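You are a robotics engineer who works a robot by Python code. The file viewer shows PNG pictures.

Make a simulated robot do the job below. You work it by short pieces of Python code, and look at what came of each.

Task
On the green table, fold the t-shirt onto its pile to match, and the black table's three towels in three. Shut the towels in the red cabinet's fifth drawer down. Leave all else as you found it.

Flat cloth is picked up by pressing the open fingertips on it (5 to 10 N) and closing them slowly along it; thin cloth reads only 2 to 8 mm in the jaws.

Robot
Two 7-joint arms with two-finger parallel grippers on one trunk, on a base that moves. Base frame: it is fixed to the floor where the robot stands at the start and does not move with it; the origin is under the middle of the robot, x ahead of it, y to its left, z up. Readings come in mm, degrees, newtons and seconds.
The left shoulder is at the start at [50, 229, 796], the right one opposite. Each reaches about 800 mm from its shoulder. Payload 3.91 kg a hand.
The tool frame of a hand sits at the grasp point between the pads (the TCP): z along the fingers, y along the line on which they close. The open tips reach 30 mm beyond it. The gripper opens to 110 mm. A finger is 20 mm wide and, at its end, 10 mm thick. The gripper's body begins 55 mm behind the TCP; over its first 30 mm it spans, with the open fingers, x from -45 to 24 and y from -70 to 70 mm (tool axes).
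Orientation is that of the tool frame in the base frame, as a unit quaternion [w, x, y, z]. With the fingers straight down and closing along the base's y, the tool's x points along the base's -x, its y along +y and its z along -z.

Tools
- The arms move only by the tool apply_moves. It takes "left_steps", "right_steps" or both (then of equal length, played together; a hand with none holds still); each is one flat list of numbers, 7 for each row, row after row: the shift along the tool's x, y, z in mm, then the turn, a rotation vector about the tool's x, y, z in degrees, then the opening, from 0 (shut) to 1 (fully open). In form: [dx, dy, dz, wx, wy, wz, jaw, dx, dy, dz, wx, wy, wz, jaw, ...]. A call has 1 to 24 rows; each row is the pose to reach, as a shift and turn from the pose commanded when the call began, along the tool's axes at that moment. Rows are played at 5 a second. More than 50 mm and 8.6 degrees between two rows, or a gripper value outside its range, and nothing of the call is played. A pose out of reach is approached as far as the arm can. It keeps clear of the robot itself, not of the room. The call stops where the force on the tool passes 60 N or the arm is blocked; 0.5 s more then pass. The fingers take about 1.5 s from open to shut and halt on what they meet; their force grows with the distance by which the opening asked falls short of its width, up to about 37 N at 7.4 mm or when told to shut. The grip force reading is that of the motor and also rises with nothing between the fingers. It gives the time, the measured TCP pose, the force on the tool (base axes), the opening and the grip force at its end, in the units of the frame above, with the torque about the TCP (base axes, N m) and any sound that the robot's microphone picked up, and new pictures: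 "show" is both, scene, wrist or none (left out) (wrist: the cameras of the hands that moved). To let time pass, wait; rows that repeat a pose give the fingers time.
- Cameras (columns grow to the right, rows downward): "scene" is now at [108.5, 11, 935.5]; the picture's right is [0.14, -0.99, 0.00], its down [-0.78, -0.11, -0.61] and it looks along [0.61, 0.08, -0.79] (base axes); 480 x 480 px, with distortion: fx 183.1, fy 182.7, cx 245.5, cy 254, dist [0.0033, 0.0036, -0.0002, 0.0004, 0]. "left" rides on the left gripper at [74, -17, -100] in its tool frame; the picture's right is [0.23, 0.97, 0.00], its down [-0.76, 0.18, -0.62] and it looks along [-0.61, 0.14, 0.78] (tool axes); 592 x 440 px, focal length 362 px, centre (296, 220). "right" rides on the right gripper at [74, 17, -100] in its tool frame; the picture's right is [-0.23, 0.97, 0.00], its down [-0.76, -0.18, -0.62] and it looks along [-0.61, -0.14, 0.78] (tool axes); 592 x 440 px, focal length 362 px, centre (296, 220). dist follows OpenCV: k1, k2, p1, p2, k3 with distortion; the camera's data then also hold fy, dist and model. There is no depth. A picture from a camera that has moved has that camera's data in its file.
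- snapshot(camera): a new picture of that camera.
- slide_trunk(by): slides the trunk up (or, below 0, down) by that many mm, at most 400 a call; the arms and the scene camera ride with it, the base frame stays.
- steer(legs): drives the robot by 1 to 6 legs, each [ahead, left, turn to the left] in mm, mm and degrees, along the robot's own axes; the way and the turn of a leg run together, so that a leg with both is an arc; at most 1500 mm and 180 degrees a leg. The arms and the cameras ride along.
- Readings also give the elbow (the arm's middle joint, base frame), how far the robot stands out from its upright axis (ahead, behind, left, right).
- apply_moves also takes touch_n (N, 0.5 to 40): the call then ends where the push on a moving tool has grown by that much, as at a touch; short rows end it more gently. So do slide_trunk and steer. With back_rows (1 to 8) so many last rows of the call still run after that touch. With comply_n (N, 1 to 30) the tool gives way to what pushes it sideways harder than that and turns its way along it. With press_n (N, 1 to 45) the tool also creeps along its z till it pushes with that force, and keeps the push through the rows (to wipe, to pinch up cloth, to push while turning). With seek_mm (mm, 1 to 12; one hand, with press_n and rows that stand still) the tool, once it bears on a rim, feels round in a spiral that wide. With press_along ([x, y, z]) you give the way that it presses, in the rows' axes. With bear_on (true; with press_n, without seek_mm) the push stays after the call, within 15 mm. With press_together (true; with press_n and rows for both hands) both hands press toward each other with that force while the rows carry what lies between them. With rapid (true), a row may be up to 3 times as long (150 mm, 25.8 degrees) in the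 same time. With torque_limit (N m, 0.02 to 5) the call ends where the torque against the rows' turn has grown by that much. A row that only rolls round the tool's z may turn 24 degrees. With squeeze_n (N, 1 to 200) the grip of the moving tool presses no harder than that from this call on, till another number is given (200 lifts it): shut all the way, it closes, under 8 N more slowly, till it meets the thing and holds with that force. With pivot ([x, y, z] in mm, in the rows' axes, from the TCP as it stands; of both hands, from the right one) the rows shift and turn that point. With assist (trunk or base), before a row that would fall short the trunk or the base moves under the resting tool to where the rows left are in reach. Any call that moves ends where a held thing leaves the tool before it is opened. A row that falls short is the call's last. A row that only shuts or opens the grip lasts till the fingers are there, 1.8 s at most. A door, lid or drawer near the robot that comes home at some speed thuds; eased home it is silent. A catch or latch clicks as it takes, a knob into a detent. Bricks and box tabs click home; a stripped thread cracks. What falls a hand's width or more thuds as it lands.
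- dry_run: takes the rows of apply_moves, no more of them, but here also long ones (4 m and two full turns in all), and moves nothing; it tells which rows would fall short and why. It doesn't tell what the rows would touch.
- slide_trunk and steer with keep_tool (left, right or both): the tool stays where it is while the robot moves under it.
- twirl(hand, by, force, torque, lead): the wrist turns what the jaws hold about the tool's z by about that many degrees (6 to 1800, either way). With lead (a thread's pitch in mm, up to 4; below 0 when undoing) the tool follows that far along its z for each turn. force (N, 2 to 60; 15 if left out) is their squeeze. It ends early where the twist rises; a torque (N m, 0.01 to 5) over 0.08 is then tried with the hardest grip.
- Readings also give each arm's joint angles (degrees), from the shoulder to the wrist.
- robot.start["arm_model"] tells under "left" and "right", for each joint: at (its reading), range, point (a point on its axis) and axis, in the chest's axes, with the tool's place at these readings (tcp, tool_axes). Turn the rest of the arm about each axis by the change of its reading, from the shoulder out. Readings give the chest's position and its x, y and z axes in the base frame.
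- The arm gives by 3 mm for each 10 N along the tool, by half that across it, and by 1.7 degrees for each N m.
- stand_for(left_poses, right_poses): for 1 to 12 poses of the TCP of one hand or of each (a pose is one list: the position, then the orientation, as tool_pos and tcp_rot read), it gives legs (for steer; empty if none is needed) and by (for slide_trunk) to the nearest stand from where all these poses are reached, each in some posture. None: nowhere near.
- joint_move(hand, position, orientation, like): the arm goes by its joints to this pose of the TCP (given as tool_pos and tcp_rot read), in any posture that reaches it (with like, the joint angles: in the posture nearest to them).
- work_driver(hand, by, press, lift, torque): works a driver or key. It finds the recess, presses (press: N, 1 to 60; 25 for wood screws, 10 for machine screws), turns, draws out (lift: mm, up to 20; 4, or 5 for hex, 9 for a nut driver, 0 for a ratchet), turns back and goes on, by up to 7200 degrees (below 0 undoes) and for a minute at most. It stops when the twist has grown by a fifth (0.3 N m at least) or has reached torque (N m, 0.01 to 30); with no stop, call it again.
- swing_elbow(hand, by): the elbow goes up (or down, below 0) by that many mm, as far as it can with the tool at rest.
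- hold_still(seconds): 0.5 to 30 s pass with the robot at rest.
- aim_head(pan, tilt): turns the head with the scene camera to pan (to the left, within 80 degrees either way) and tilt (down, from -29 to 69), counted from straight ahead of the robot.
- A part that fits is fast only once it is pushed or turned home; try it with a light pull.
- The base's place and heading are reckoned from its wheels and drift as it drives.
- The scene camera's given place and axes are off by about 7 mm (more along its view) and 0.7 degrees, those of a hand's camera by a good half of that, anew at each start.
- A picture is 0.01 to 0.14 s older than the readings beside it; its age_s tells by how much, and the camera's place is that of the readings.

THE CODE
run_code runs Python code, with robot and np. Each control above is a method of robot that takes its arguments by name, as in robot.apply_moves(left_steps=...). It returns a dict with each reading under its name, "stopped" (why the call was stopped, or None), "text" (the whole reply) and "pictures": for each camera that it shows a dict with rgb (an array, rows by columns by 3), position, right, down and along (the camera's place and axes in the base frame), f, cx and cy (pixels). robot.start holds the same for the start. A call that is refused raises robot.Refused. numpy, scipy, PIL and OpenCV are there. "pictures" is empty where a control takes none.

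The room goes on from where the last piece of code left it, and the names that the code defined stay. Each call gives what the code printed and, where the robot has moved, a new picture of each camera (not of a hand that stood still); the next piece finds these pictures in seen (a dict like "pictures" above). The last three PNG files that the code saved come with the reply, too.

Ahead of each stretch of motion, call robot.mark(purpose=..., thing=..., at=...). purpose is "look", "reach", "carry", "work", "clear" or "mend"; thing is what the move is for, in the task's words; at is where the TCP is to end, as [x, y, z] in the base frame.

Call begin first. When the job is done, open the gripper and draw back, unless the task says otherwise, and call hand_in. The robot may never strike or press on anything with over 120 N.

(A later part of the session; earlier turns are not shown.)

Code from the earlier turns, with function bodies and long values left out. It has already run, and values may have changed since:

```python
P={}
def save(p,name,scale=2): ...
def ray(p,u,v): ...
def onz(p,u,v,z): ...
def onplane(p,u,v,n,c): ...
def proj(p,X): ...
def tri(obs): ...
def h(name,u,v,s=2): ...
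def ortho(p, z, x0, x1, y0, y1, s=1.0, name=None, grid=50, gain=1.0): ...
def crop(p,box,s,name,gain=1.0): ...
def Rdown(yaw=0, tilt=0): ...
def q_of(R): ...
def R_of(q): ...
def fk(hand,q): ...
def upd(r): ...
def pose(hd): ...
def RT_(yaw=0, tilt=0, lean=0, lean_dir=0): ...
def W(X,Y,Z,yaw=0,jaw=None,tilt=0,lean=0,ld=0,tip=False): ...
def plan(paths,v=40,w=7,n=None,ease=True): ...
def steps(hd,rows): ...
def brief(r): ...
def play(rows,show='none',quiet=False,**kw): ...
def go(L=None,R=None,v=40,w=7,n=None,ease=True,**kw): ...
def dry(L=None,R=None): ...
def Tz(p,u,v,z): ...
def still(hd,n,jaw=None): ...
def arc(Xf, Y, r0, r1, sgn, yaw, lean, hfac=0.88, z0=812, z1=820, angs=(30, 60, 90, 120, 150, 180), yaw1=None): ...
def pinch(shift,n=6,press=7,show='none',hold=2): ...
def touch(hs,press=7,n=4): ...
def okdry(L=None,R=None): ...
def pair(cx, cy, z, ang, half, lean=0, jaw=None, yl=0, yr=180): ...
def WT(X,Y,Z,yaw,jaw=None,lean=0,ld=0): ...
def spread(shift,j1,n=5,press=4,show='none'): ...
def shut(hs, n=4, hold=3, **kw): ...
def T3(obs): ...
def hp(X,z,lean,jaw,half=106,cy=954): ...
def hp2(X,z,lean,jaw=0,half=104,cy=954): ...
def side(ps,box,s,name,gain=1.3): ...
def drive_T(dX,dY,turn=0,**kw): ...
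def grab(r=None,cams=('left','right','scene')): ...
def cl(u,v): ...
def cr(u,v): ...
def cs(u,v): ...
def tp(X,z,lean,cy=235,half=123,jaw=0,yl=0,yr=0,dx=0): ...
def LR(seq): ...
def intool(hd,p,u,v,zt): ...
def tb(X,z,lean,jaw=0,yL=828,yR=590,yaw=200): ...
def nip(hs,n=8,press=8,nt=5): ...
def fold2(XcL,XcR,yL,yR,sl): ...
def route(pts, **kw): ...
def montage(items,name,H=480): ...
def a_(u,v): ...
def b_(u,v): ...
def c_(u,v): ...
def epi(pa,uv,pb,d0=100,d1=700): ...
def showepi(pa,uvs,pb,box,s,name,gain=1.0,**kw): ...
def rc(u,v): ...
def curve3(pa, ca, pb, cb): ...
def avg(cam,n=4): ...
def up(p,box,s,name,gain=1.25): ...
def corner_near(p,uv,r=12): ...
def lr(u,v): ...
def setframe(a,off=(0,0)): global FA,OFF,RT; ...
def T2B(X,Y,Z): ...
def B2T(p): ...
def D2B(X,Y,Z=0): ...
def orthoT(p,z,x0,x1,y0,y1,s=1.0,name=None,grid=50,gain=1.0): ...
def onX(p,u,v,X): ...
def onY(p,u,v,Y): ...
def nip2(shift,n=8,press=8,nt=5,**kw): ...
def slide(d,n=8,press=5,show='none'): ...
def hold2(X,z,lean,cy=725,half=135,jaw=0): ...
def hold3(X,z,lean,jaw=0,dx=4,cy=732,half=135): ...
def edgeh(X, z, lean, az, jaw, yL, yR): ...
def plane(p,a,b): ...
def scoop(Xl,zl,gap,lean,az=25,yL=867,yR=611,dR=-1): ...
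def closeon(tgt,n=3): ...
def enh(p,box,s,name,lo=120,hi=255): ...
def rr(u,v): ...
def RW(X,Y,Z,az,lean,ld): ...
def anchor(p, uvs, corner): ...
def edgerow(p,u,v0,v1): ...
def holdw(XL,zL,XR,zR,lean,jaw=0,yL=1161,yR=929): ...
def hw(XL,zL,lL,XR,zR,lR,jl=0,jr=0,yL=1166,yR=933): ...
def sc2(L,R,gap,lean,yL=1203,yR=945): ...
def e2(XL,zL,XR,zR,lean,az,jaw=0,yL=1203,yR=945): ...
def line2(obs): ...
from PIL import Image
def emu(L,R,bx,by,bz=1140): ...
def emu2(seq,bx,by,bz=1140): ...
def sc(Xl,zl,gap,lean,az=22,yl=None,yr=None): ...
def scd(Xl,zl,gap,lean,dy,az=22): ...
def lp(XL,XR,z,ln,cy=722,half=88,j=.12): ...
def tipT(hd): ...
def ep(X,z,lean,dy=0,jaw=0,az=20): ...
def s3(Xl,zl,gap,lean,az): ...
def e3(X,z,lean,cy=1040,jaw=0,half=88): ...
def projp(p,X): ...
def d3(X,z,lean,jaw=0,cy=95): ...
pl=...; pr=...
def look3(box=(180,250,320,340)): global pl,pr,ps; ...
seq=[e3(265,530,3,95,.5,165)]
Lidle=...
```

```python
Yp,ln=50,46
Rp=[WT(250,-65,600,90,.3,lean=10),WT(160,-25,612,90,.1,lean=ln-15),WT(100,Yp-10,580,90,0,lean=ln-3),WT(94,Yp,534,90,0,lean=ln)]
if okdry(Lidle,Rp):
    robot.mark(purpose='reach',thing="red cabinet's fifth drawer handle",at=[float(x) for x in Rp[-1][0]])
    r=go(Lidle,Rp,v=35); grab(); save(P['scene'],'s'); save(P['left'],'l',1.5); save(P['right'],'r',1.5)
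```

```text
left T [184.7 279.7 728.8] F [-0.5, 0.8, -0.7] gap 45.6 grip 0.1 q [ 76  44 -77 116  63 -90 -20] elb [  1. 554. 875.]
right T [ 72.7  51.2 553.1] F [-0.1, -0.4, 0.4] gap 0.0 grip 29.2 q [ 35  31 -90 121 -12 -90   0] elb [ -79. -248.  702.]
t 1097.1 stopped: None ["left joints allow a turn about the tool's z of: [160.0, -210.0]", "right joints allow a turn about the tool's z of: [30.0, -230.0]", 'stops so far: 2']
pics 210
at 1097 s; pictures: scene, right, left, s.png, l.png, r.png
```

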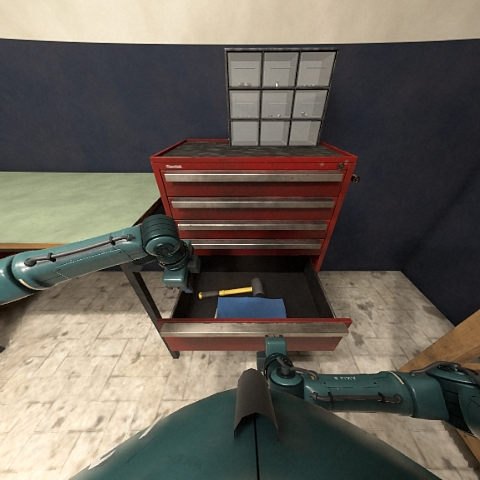

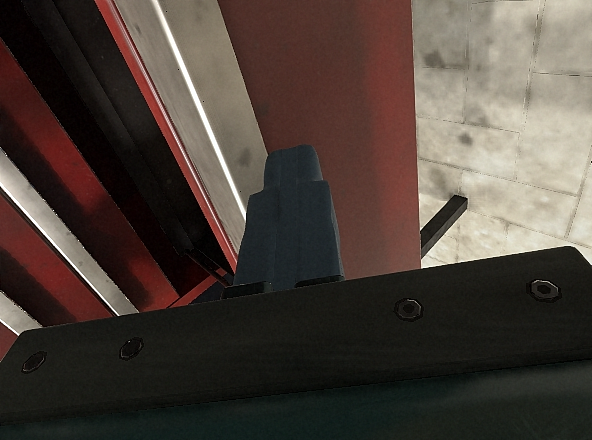

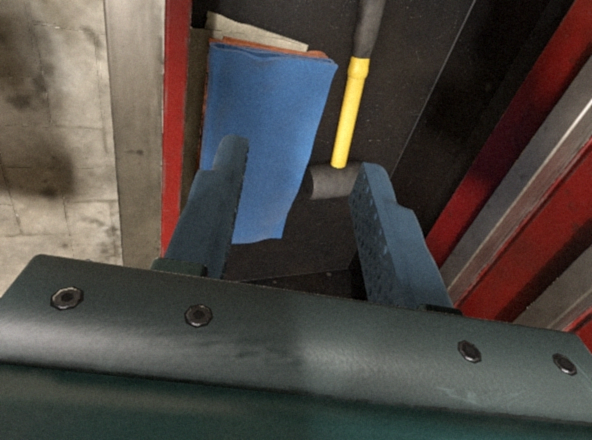

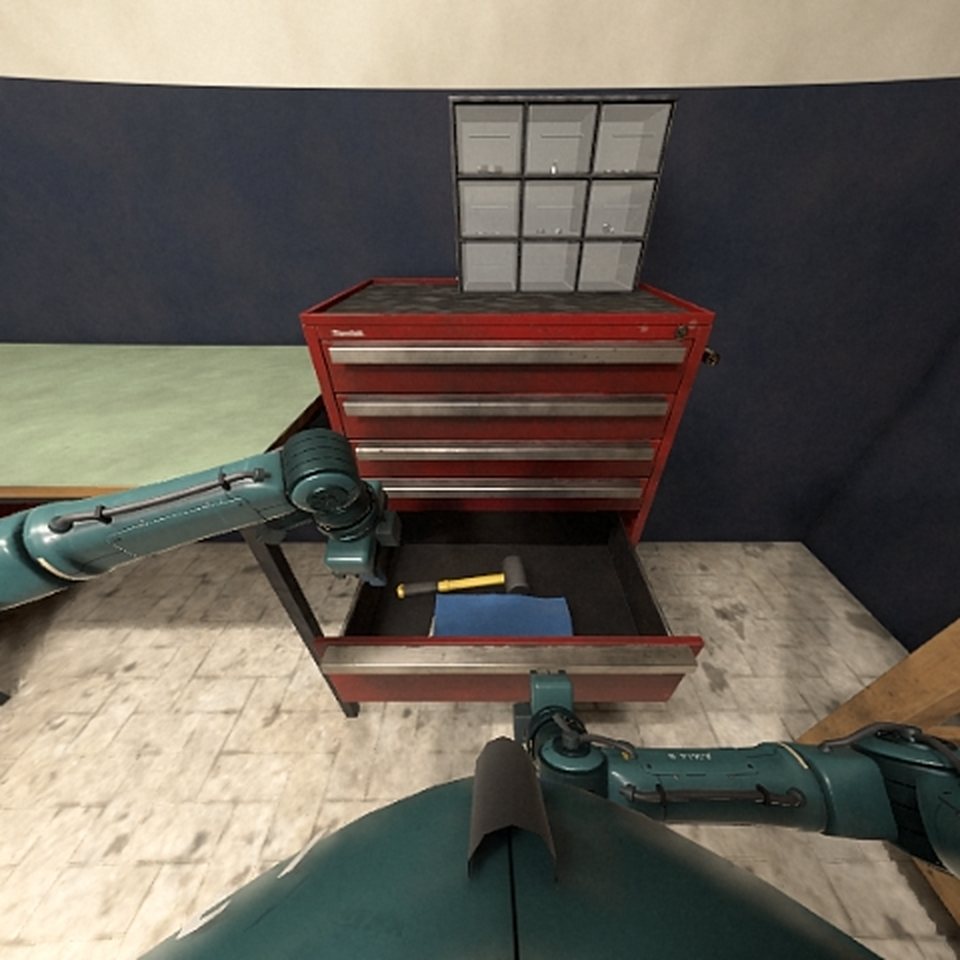

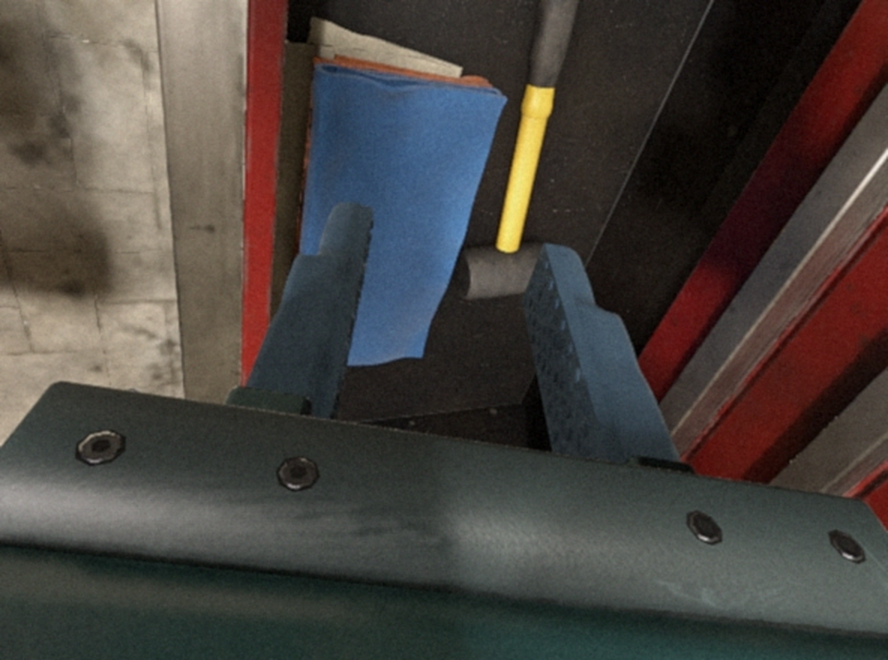

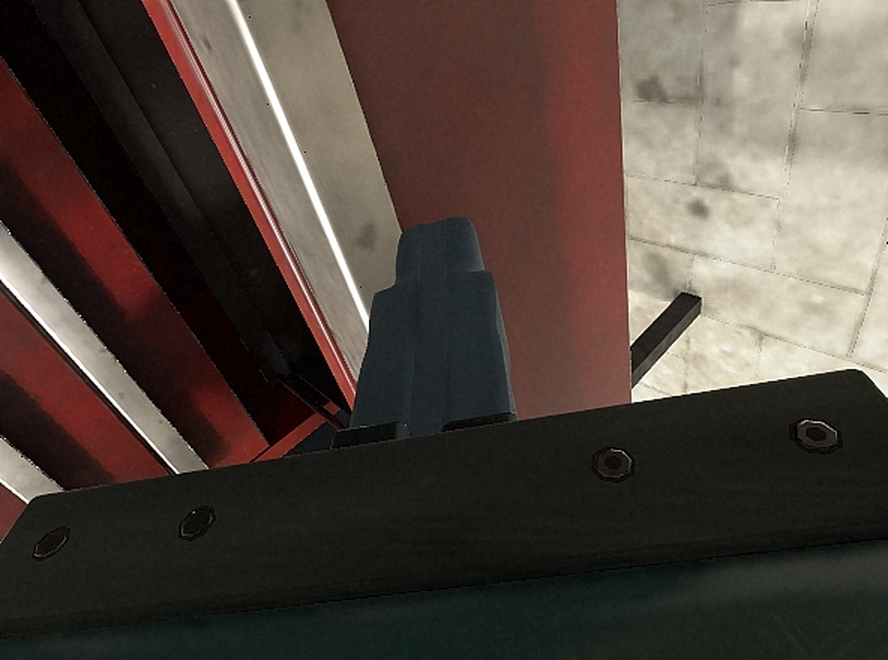

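```python
pl,pr=P['left'],P['right']
print('lip top',line2([(pr,173,40),(pl,107,40)]),'lip bottom',onX(pr,232,40,117),'4th handle',line2([(pr,33,185),(pl,560,135)]))
push=[WT(112,Yp,534,90,0,lean=48)]
robot.mark(purpose='work',thing="red cabinet's fifth drawer",at=[float(x) for x in WT(449,Yp-2,535,90,0,lean=66)[0]])
seq=[WT(125,Yp,534,90,0,lean=48),WT(250,Yp-1,534,90,0,lean=54),WT(415,Yp-2,535,90,0,lean=64)]
if okdry(R=seq):
    rows=plan({'right':seq},v=15,w=5,ease=True)
    r=play(rows)
    grab(); save(P['scene'],'s'); save(P['right'],'r',1.5); save(P['left'],'l',1.5)
```

```text
lip top [121. 548.] lip bottom [117.   3. 528.] 4th handle [498. 617.]
left T [184.7 279.4 728.5] F [-0.3, 0.5, -0.5] gap 45.6 grip 0.0 q [ 76  44 -77 116  63 -90 -21] elb [  1. 554. 875.]
right T [387.   48.1 549.1] F [-5.3, -2.4, -2.3] gap 0.0 grip 28.7 q [ 53  10 -82  55 -14 -43   2] elb [  13. -142.  745.]
t 1102.2 stopped: None ["right joints allow a turn about the tool's z of: [230.0, -220.0]", 'stops so far: 2']
pics 211
at 1102 s; pictures: scene, right, s.png, r.png, l.png
```

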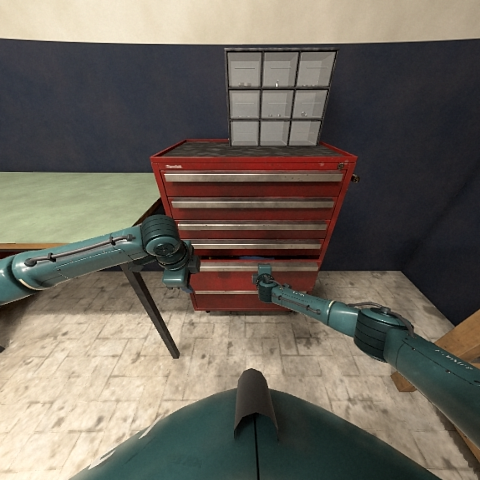

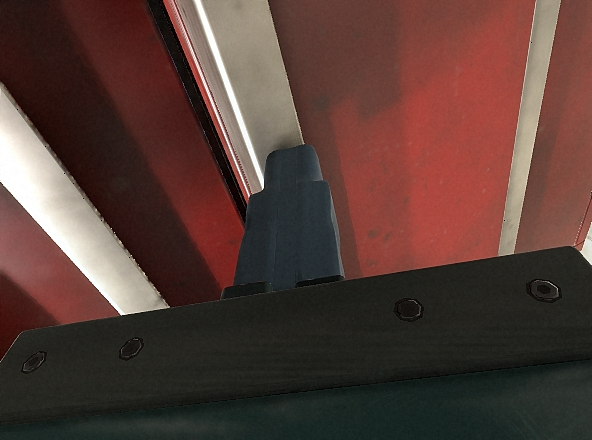

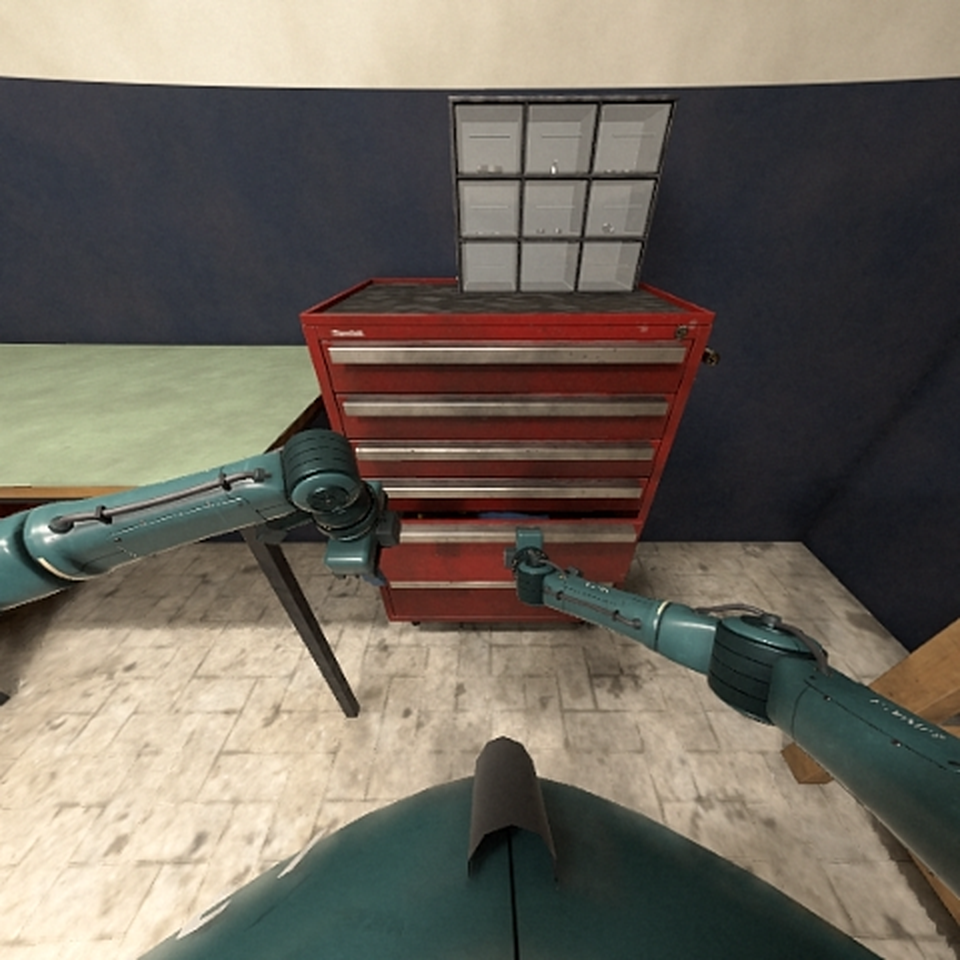

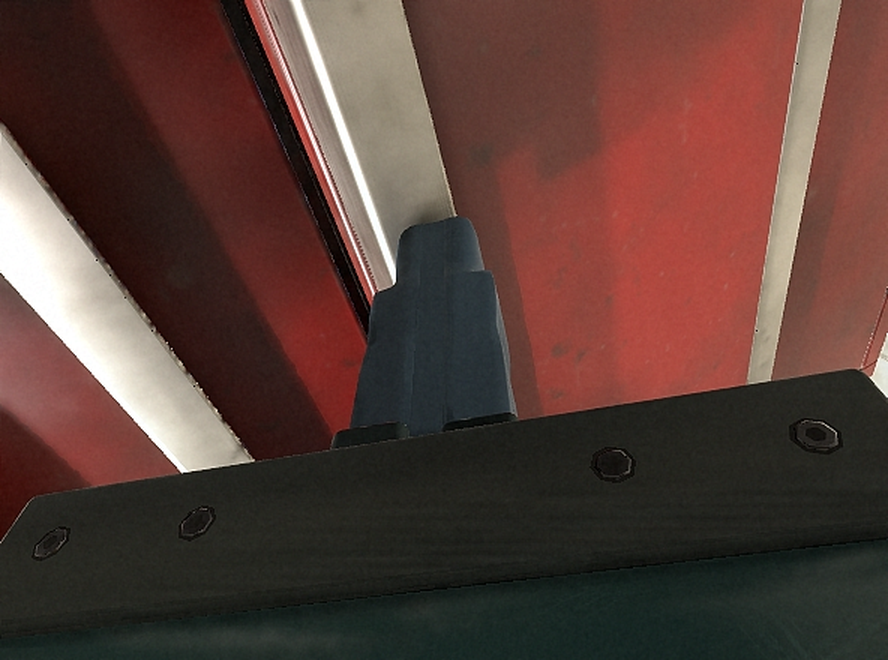

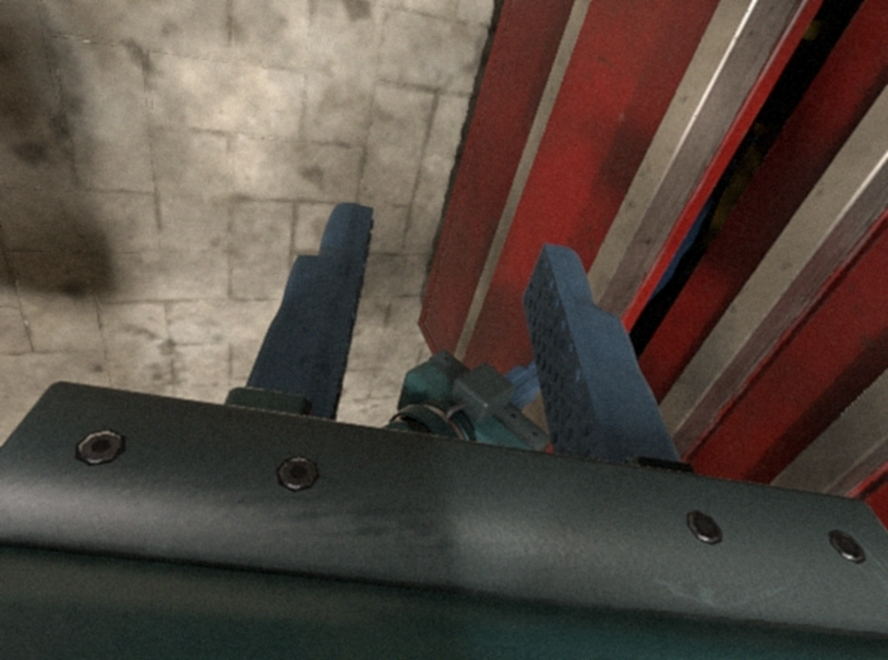

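```python
seq=[WT(461,Yp-2,535,90,0,lean=64)]
if okdry(R=seq):
    r=go(R=seq,v=3.5,ease=False,touch_n=12)
    print(tipT('right'))
    grab(); save(P['scene'],'s'); save(P['right'],'r',1.5); save(P['left'],'l',1.5)
```

```text
left T [184.7 279.6 728.5] F [-0.2, 0.6, -0.7] gap 45.6 grip 0.0 q [ 76  44 -77 116  63 -90 -21] elb [  1. 554. 875.]
right T [427.1  48.6 547.5] F [-4.6, -0.4, -0.4] gap 0.0 grip 28.7 q [ 56   2 -81  35 -15 -32   3] elb [ 25. -95. 757.]
t 1105.5 stopped: stopped in row 14 (right hand): the force on the tool changed by as much as was asked; the commanded pose now lies on the row's line, as far along as the tool got ["right joints allow a turn about the tool's z of: [220.0, -210.0]", 'heard: click', 'stops so far: 2', "stopped in row 14 (right hand): the force on the tool changed by as much as was asked; the commanded pose now lies on the row's line, as far along as the tool got"]
[454.1  48.5 534.4]
pics 212
at 1106 s; pictures: scene, right, s.png, r.png, l.png
```

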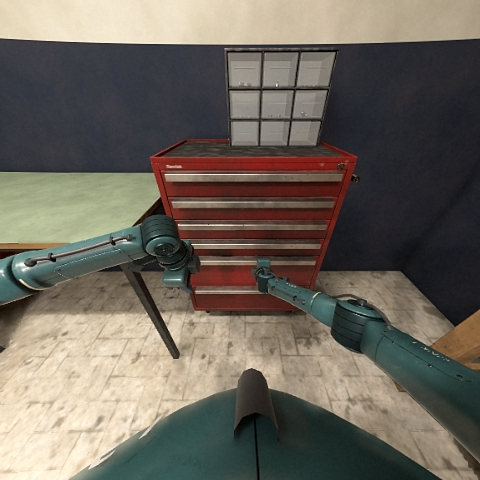

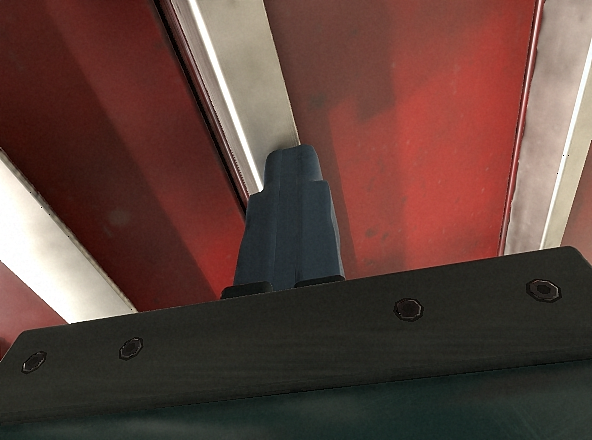

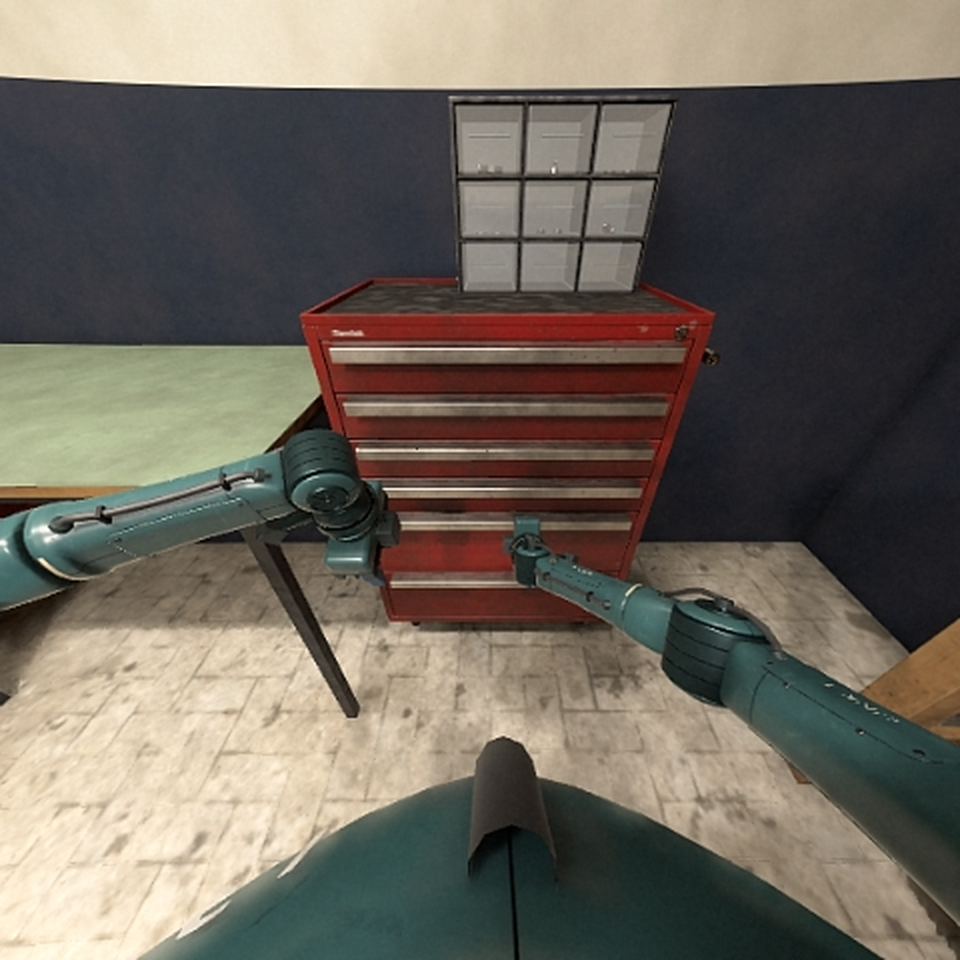

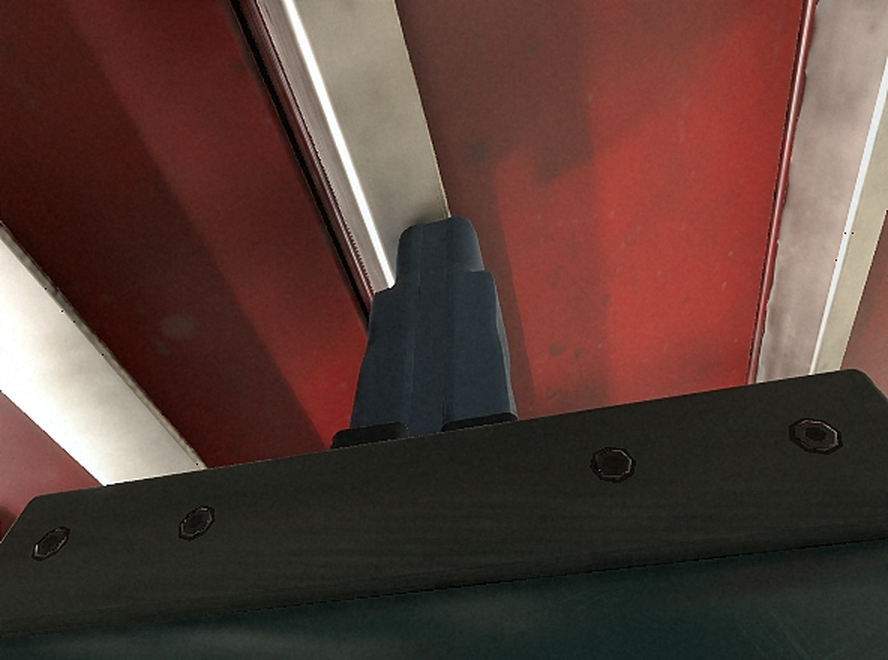

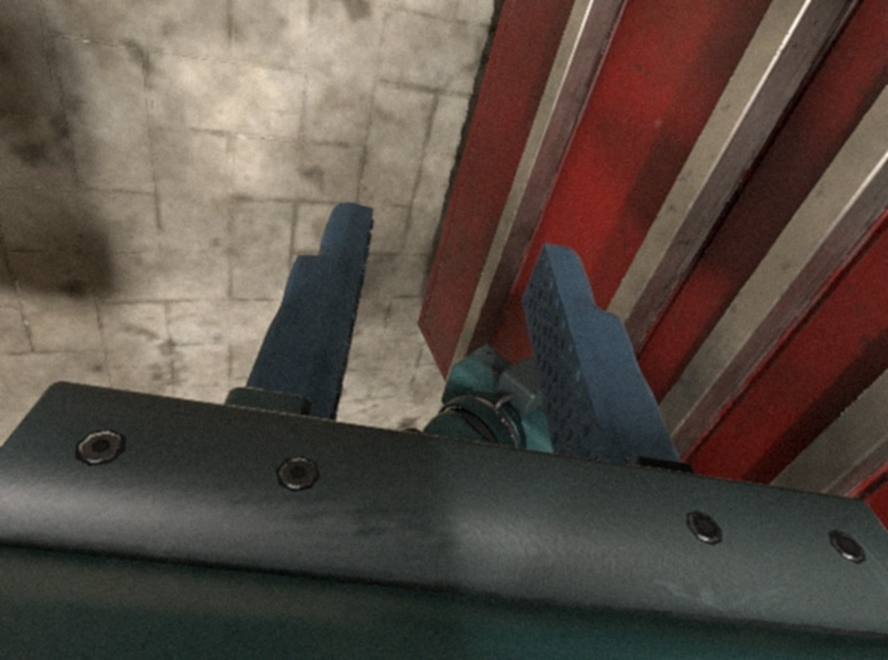

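```python
Rb=[WT(400,40,545,90,.2,lean=60),WT(280,-10,630,90,.7,lean=38),WT(195,-45,700,90,1.0,lean=20)]
Lb=[WT(195,280,700,-90,j,lean=20) for j in(.5,.8,1.0)]
if okdry(Lb,Rb):
    robot.mark(purpose='clear',thing="red cabinet's fifth drawer",at=[float(x) for x in Rb[-1][0]])
    r=go(Lb,Rb,v=35); grab(); save(avg('scene'),'s')
    pl,pr=P['left'],P['right']; Image.fromarray(np.hstack([pl['rgb'],pr['rgb']])).resize((1776,660),Image.LANCZOS).save('a.png')
    a=Image.fromarray(P['scene203']['rgb'][230:340,0:220]).resize((1320,660),Image.BICUBIC); a.save('b.png')
```

```text
left T [185.  279.7 728.3] F [-0.3, 0.8, -0.6] gap 108.3 grip 0.1 q [ 76  44 -77 116  63 -90 -21] elb [  1. 555. 874.]
right T [185.3 -46.3 730.3] F [0.3, -0.4, 0.7] gap 109.8 grip 0.0 q [ 68  44 -68 116  60 -94 -26] elb [ -14. -308.  848.]
t 1108.2 stopped: None ["left joints allow a turn about the tool's z of: [160.0, -210.0]", "right joints allow a turn about the tool's z of: [210.0, -150.0]", 'stops so far: 2']
pics 213
at 1108 s; pictures: scene, right, left, s.png, a.png, b.png
```

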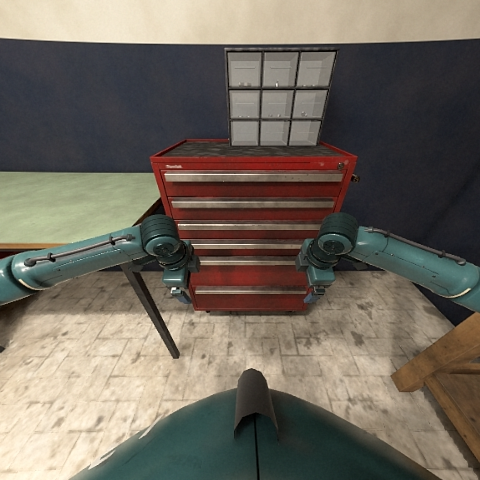

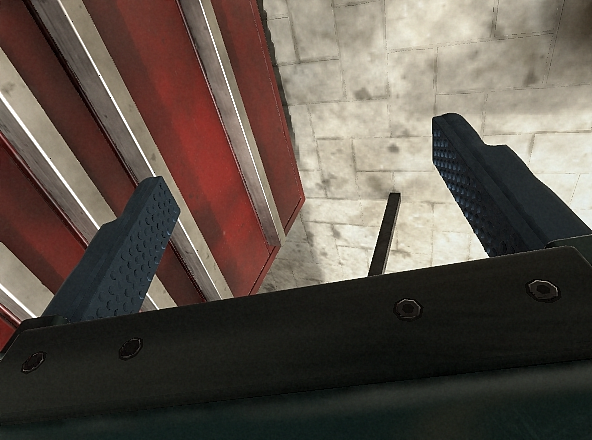

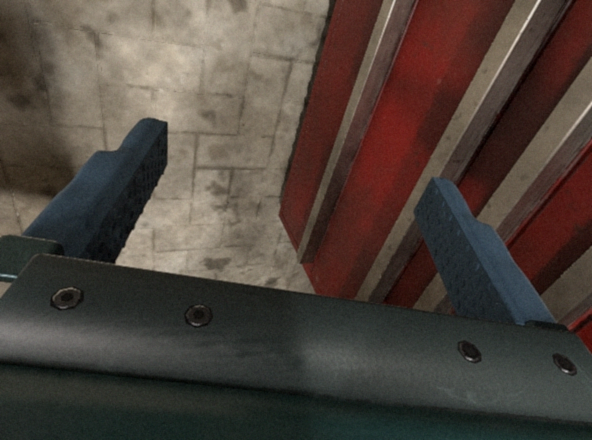

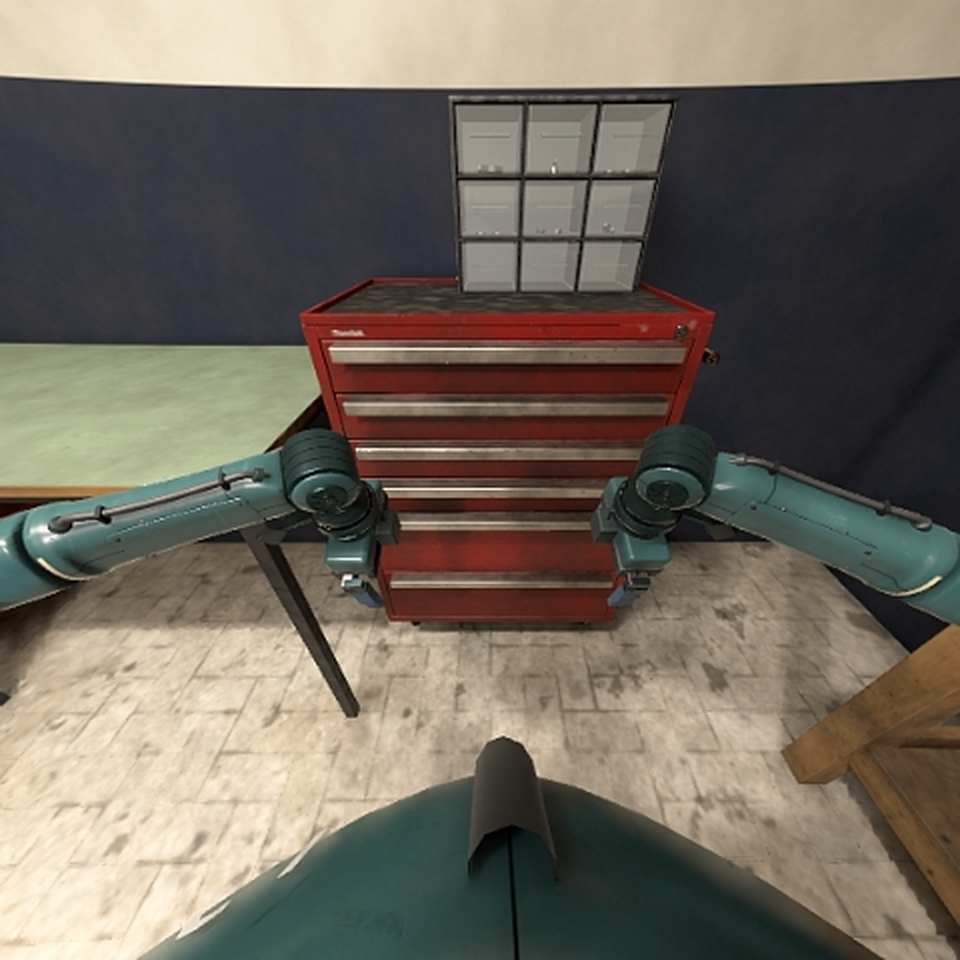

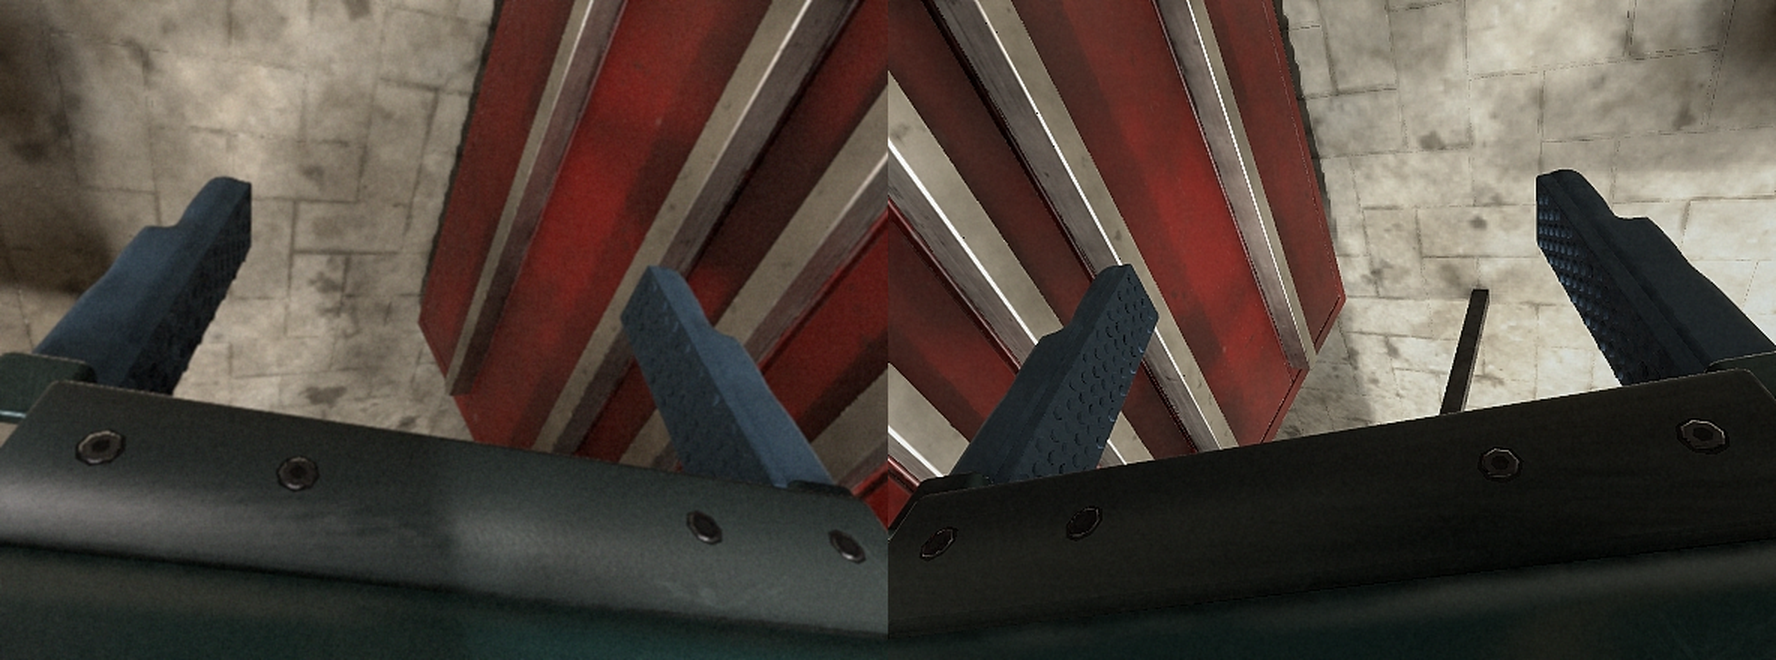

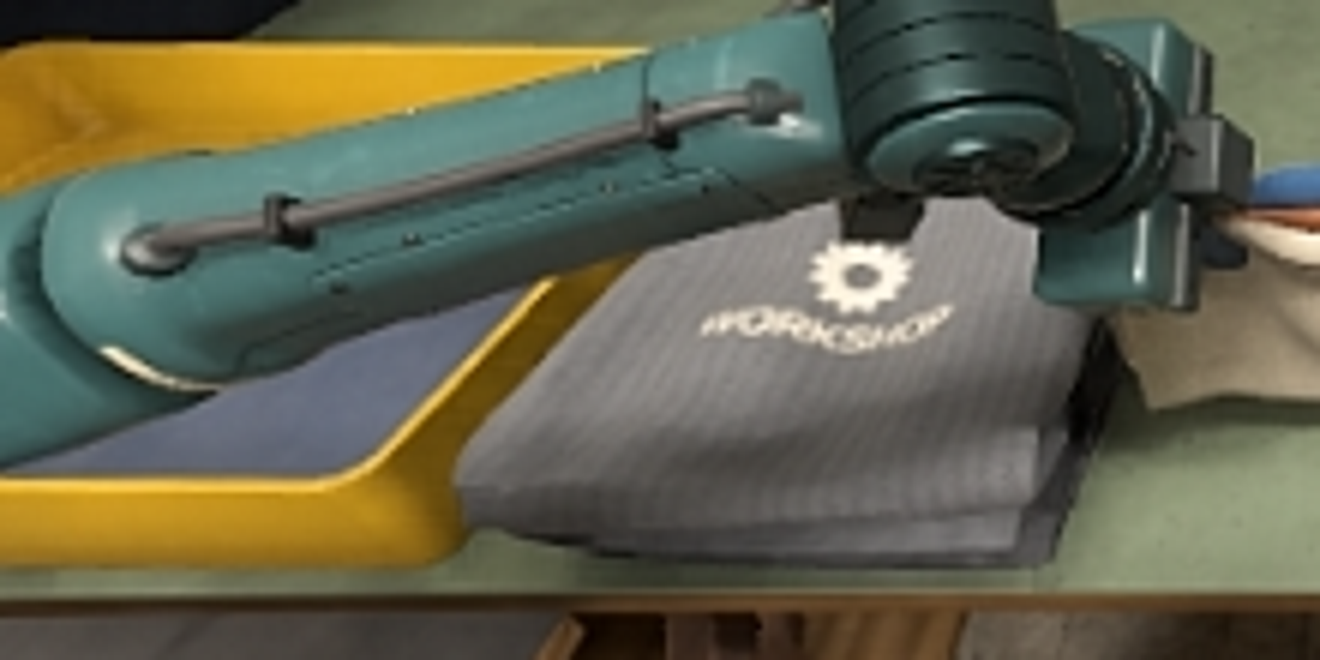

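Request:
hand_in()

```text
Handed in.
```

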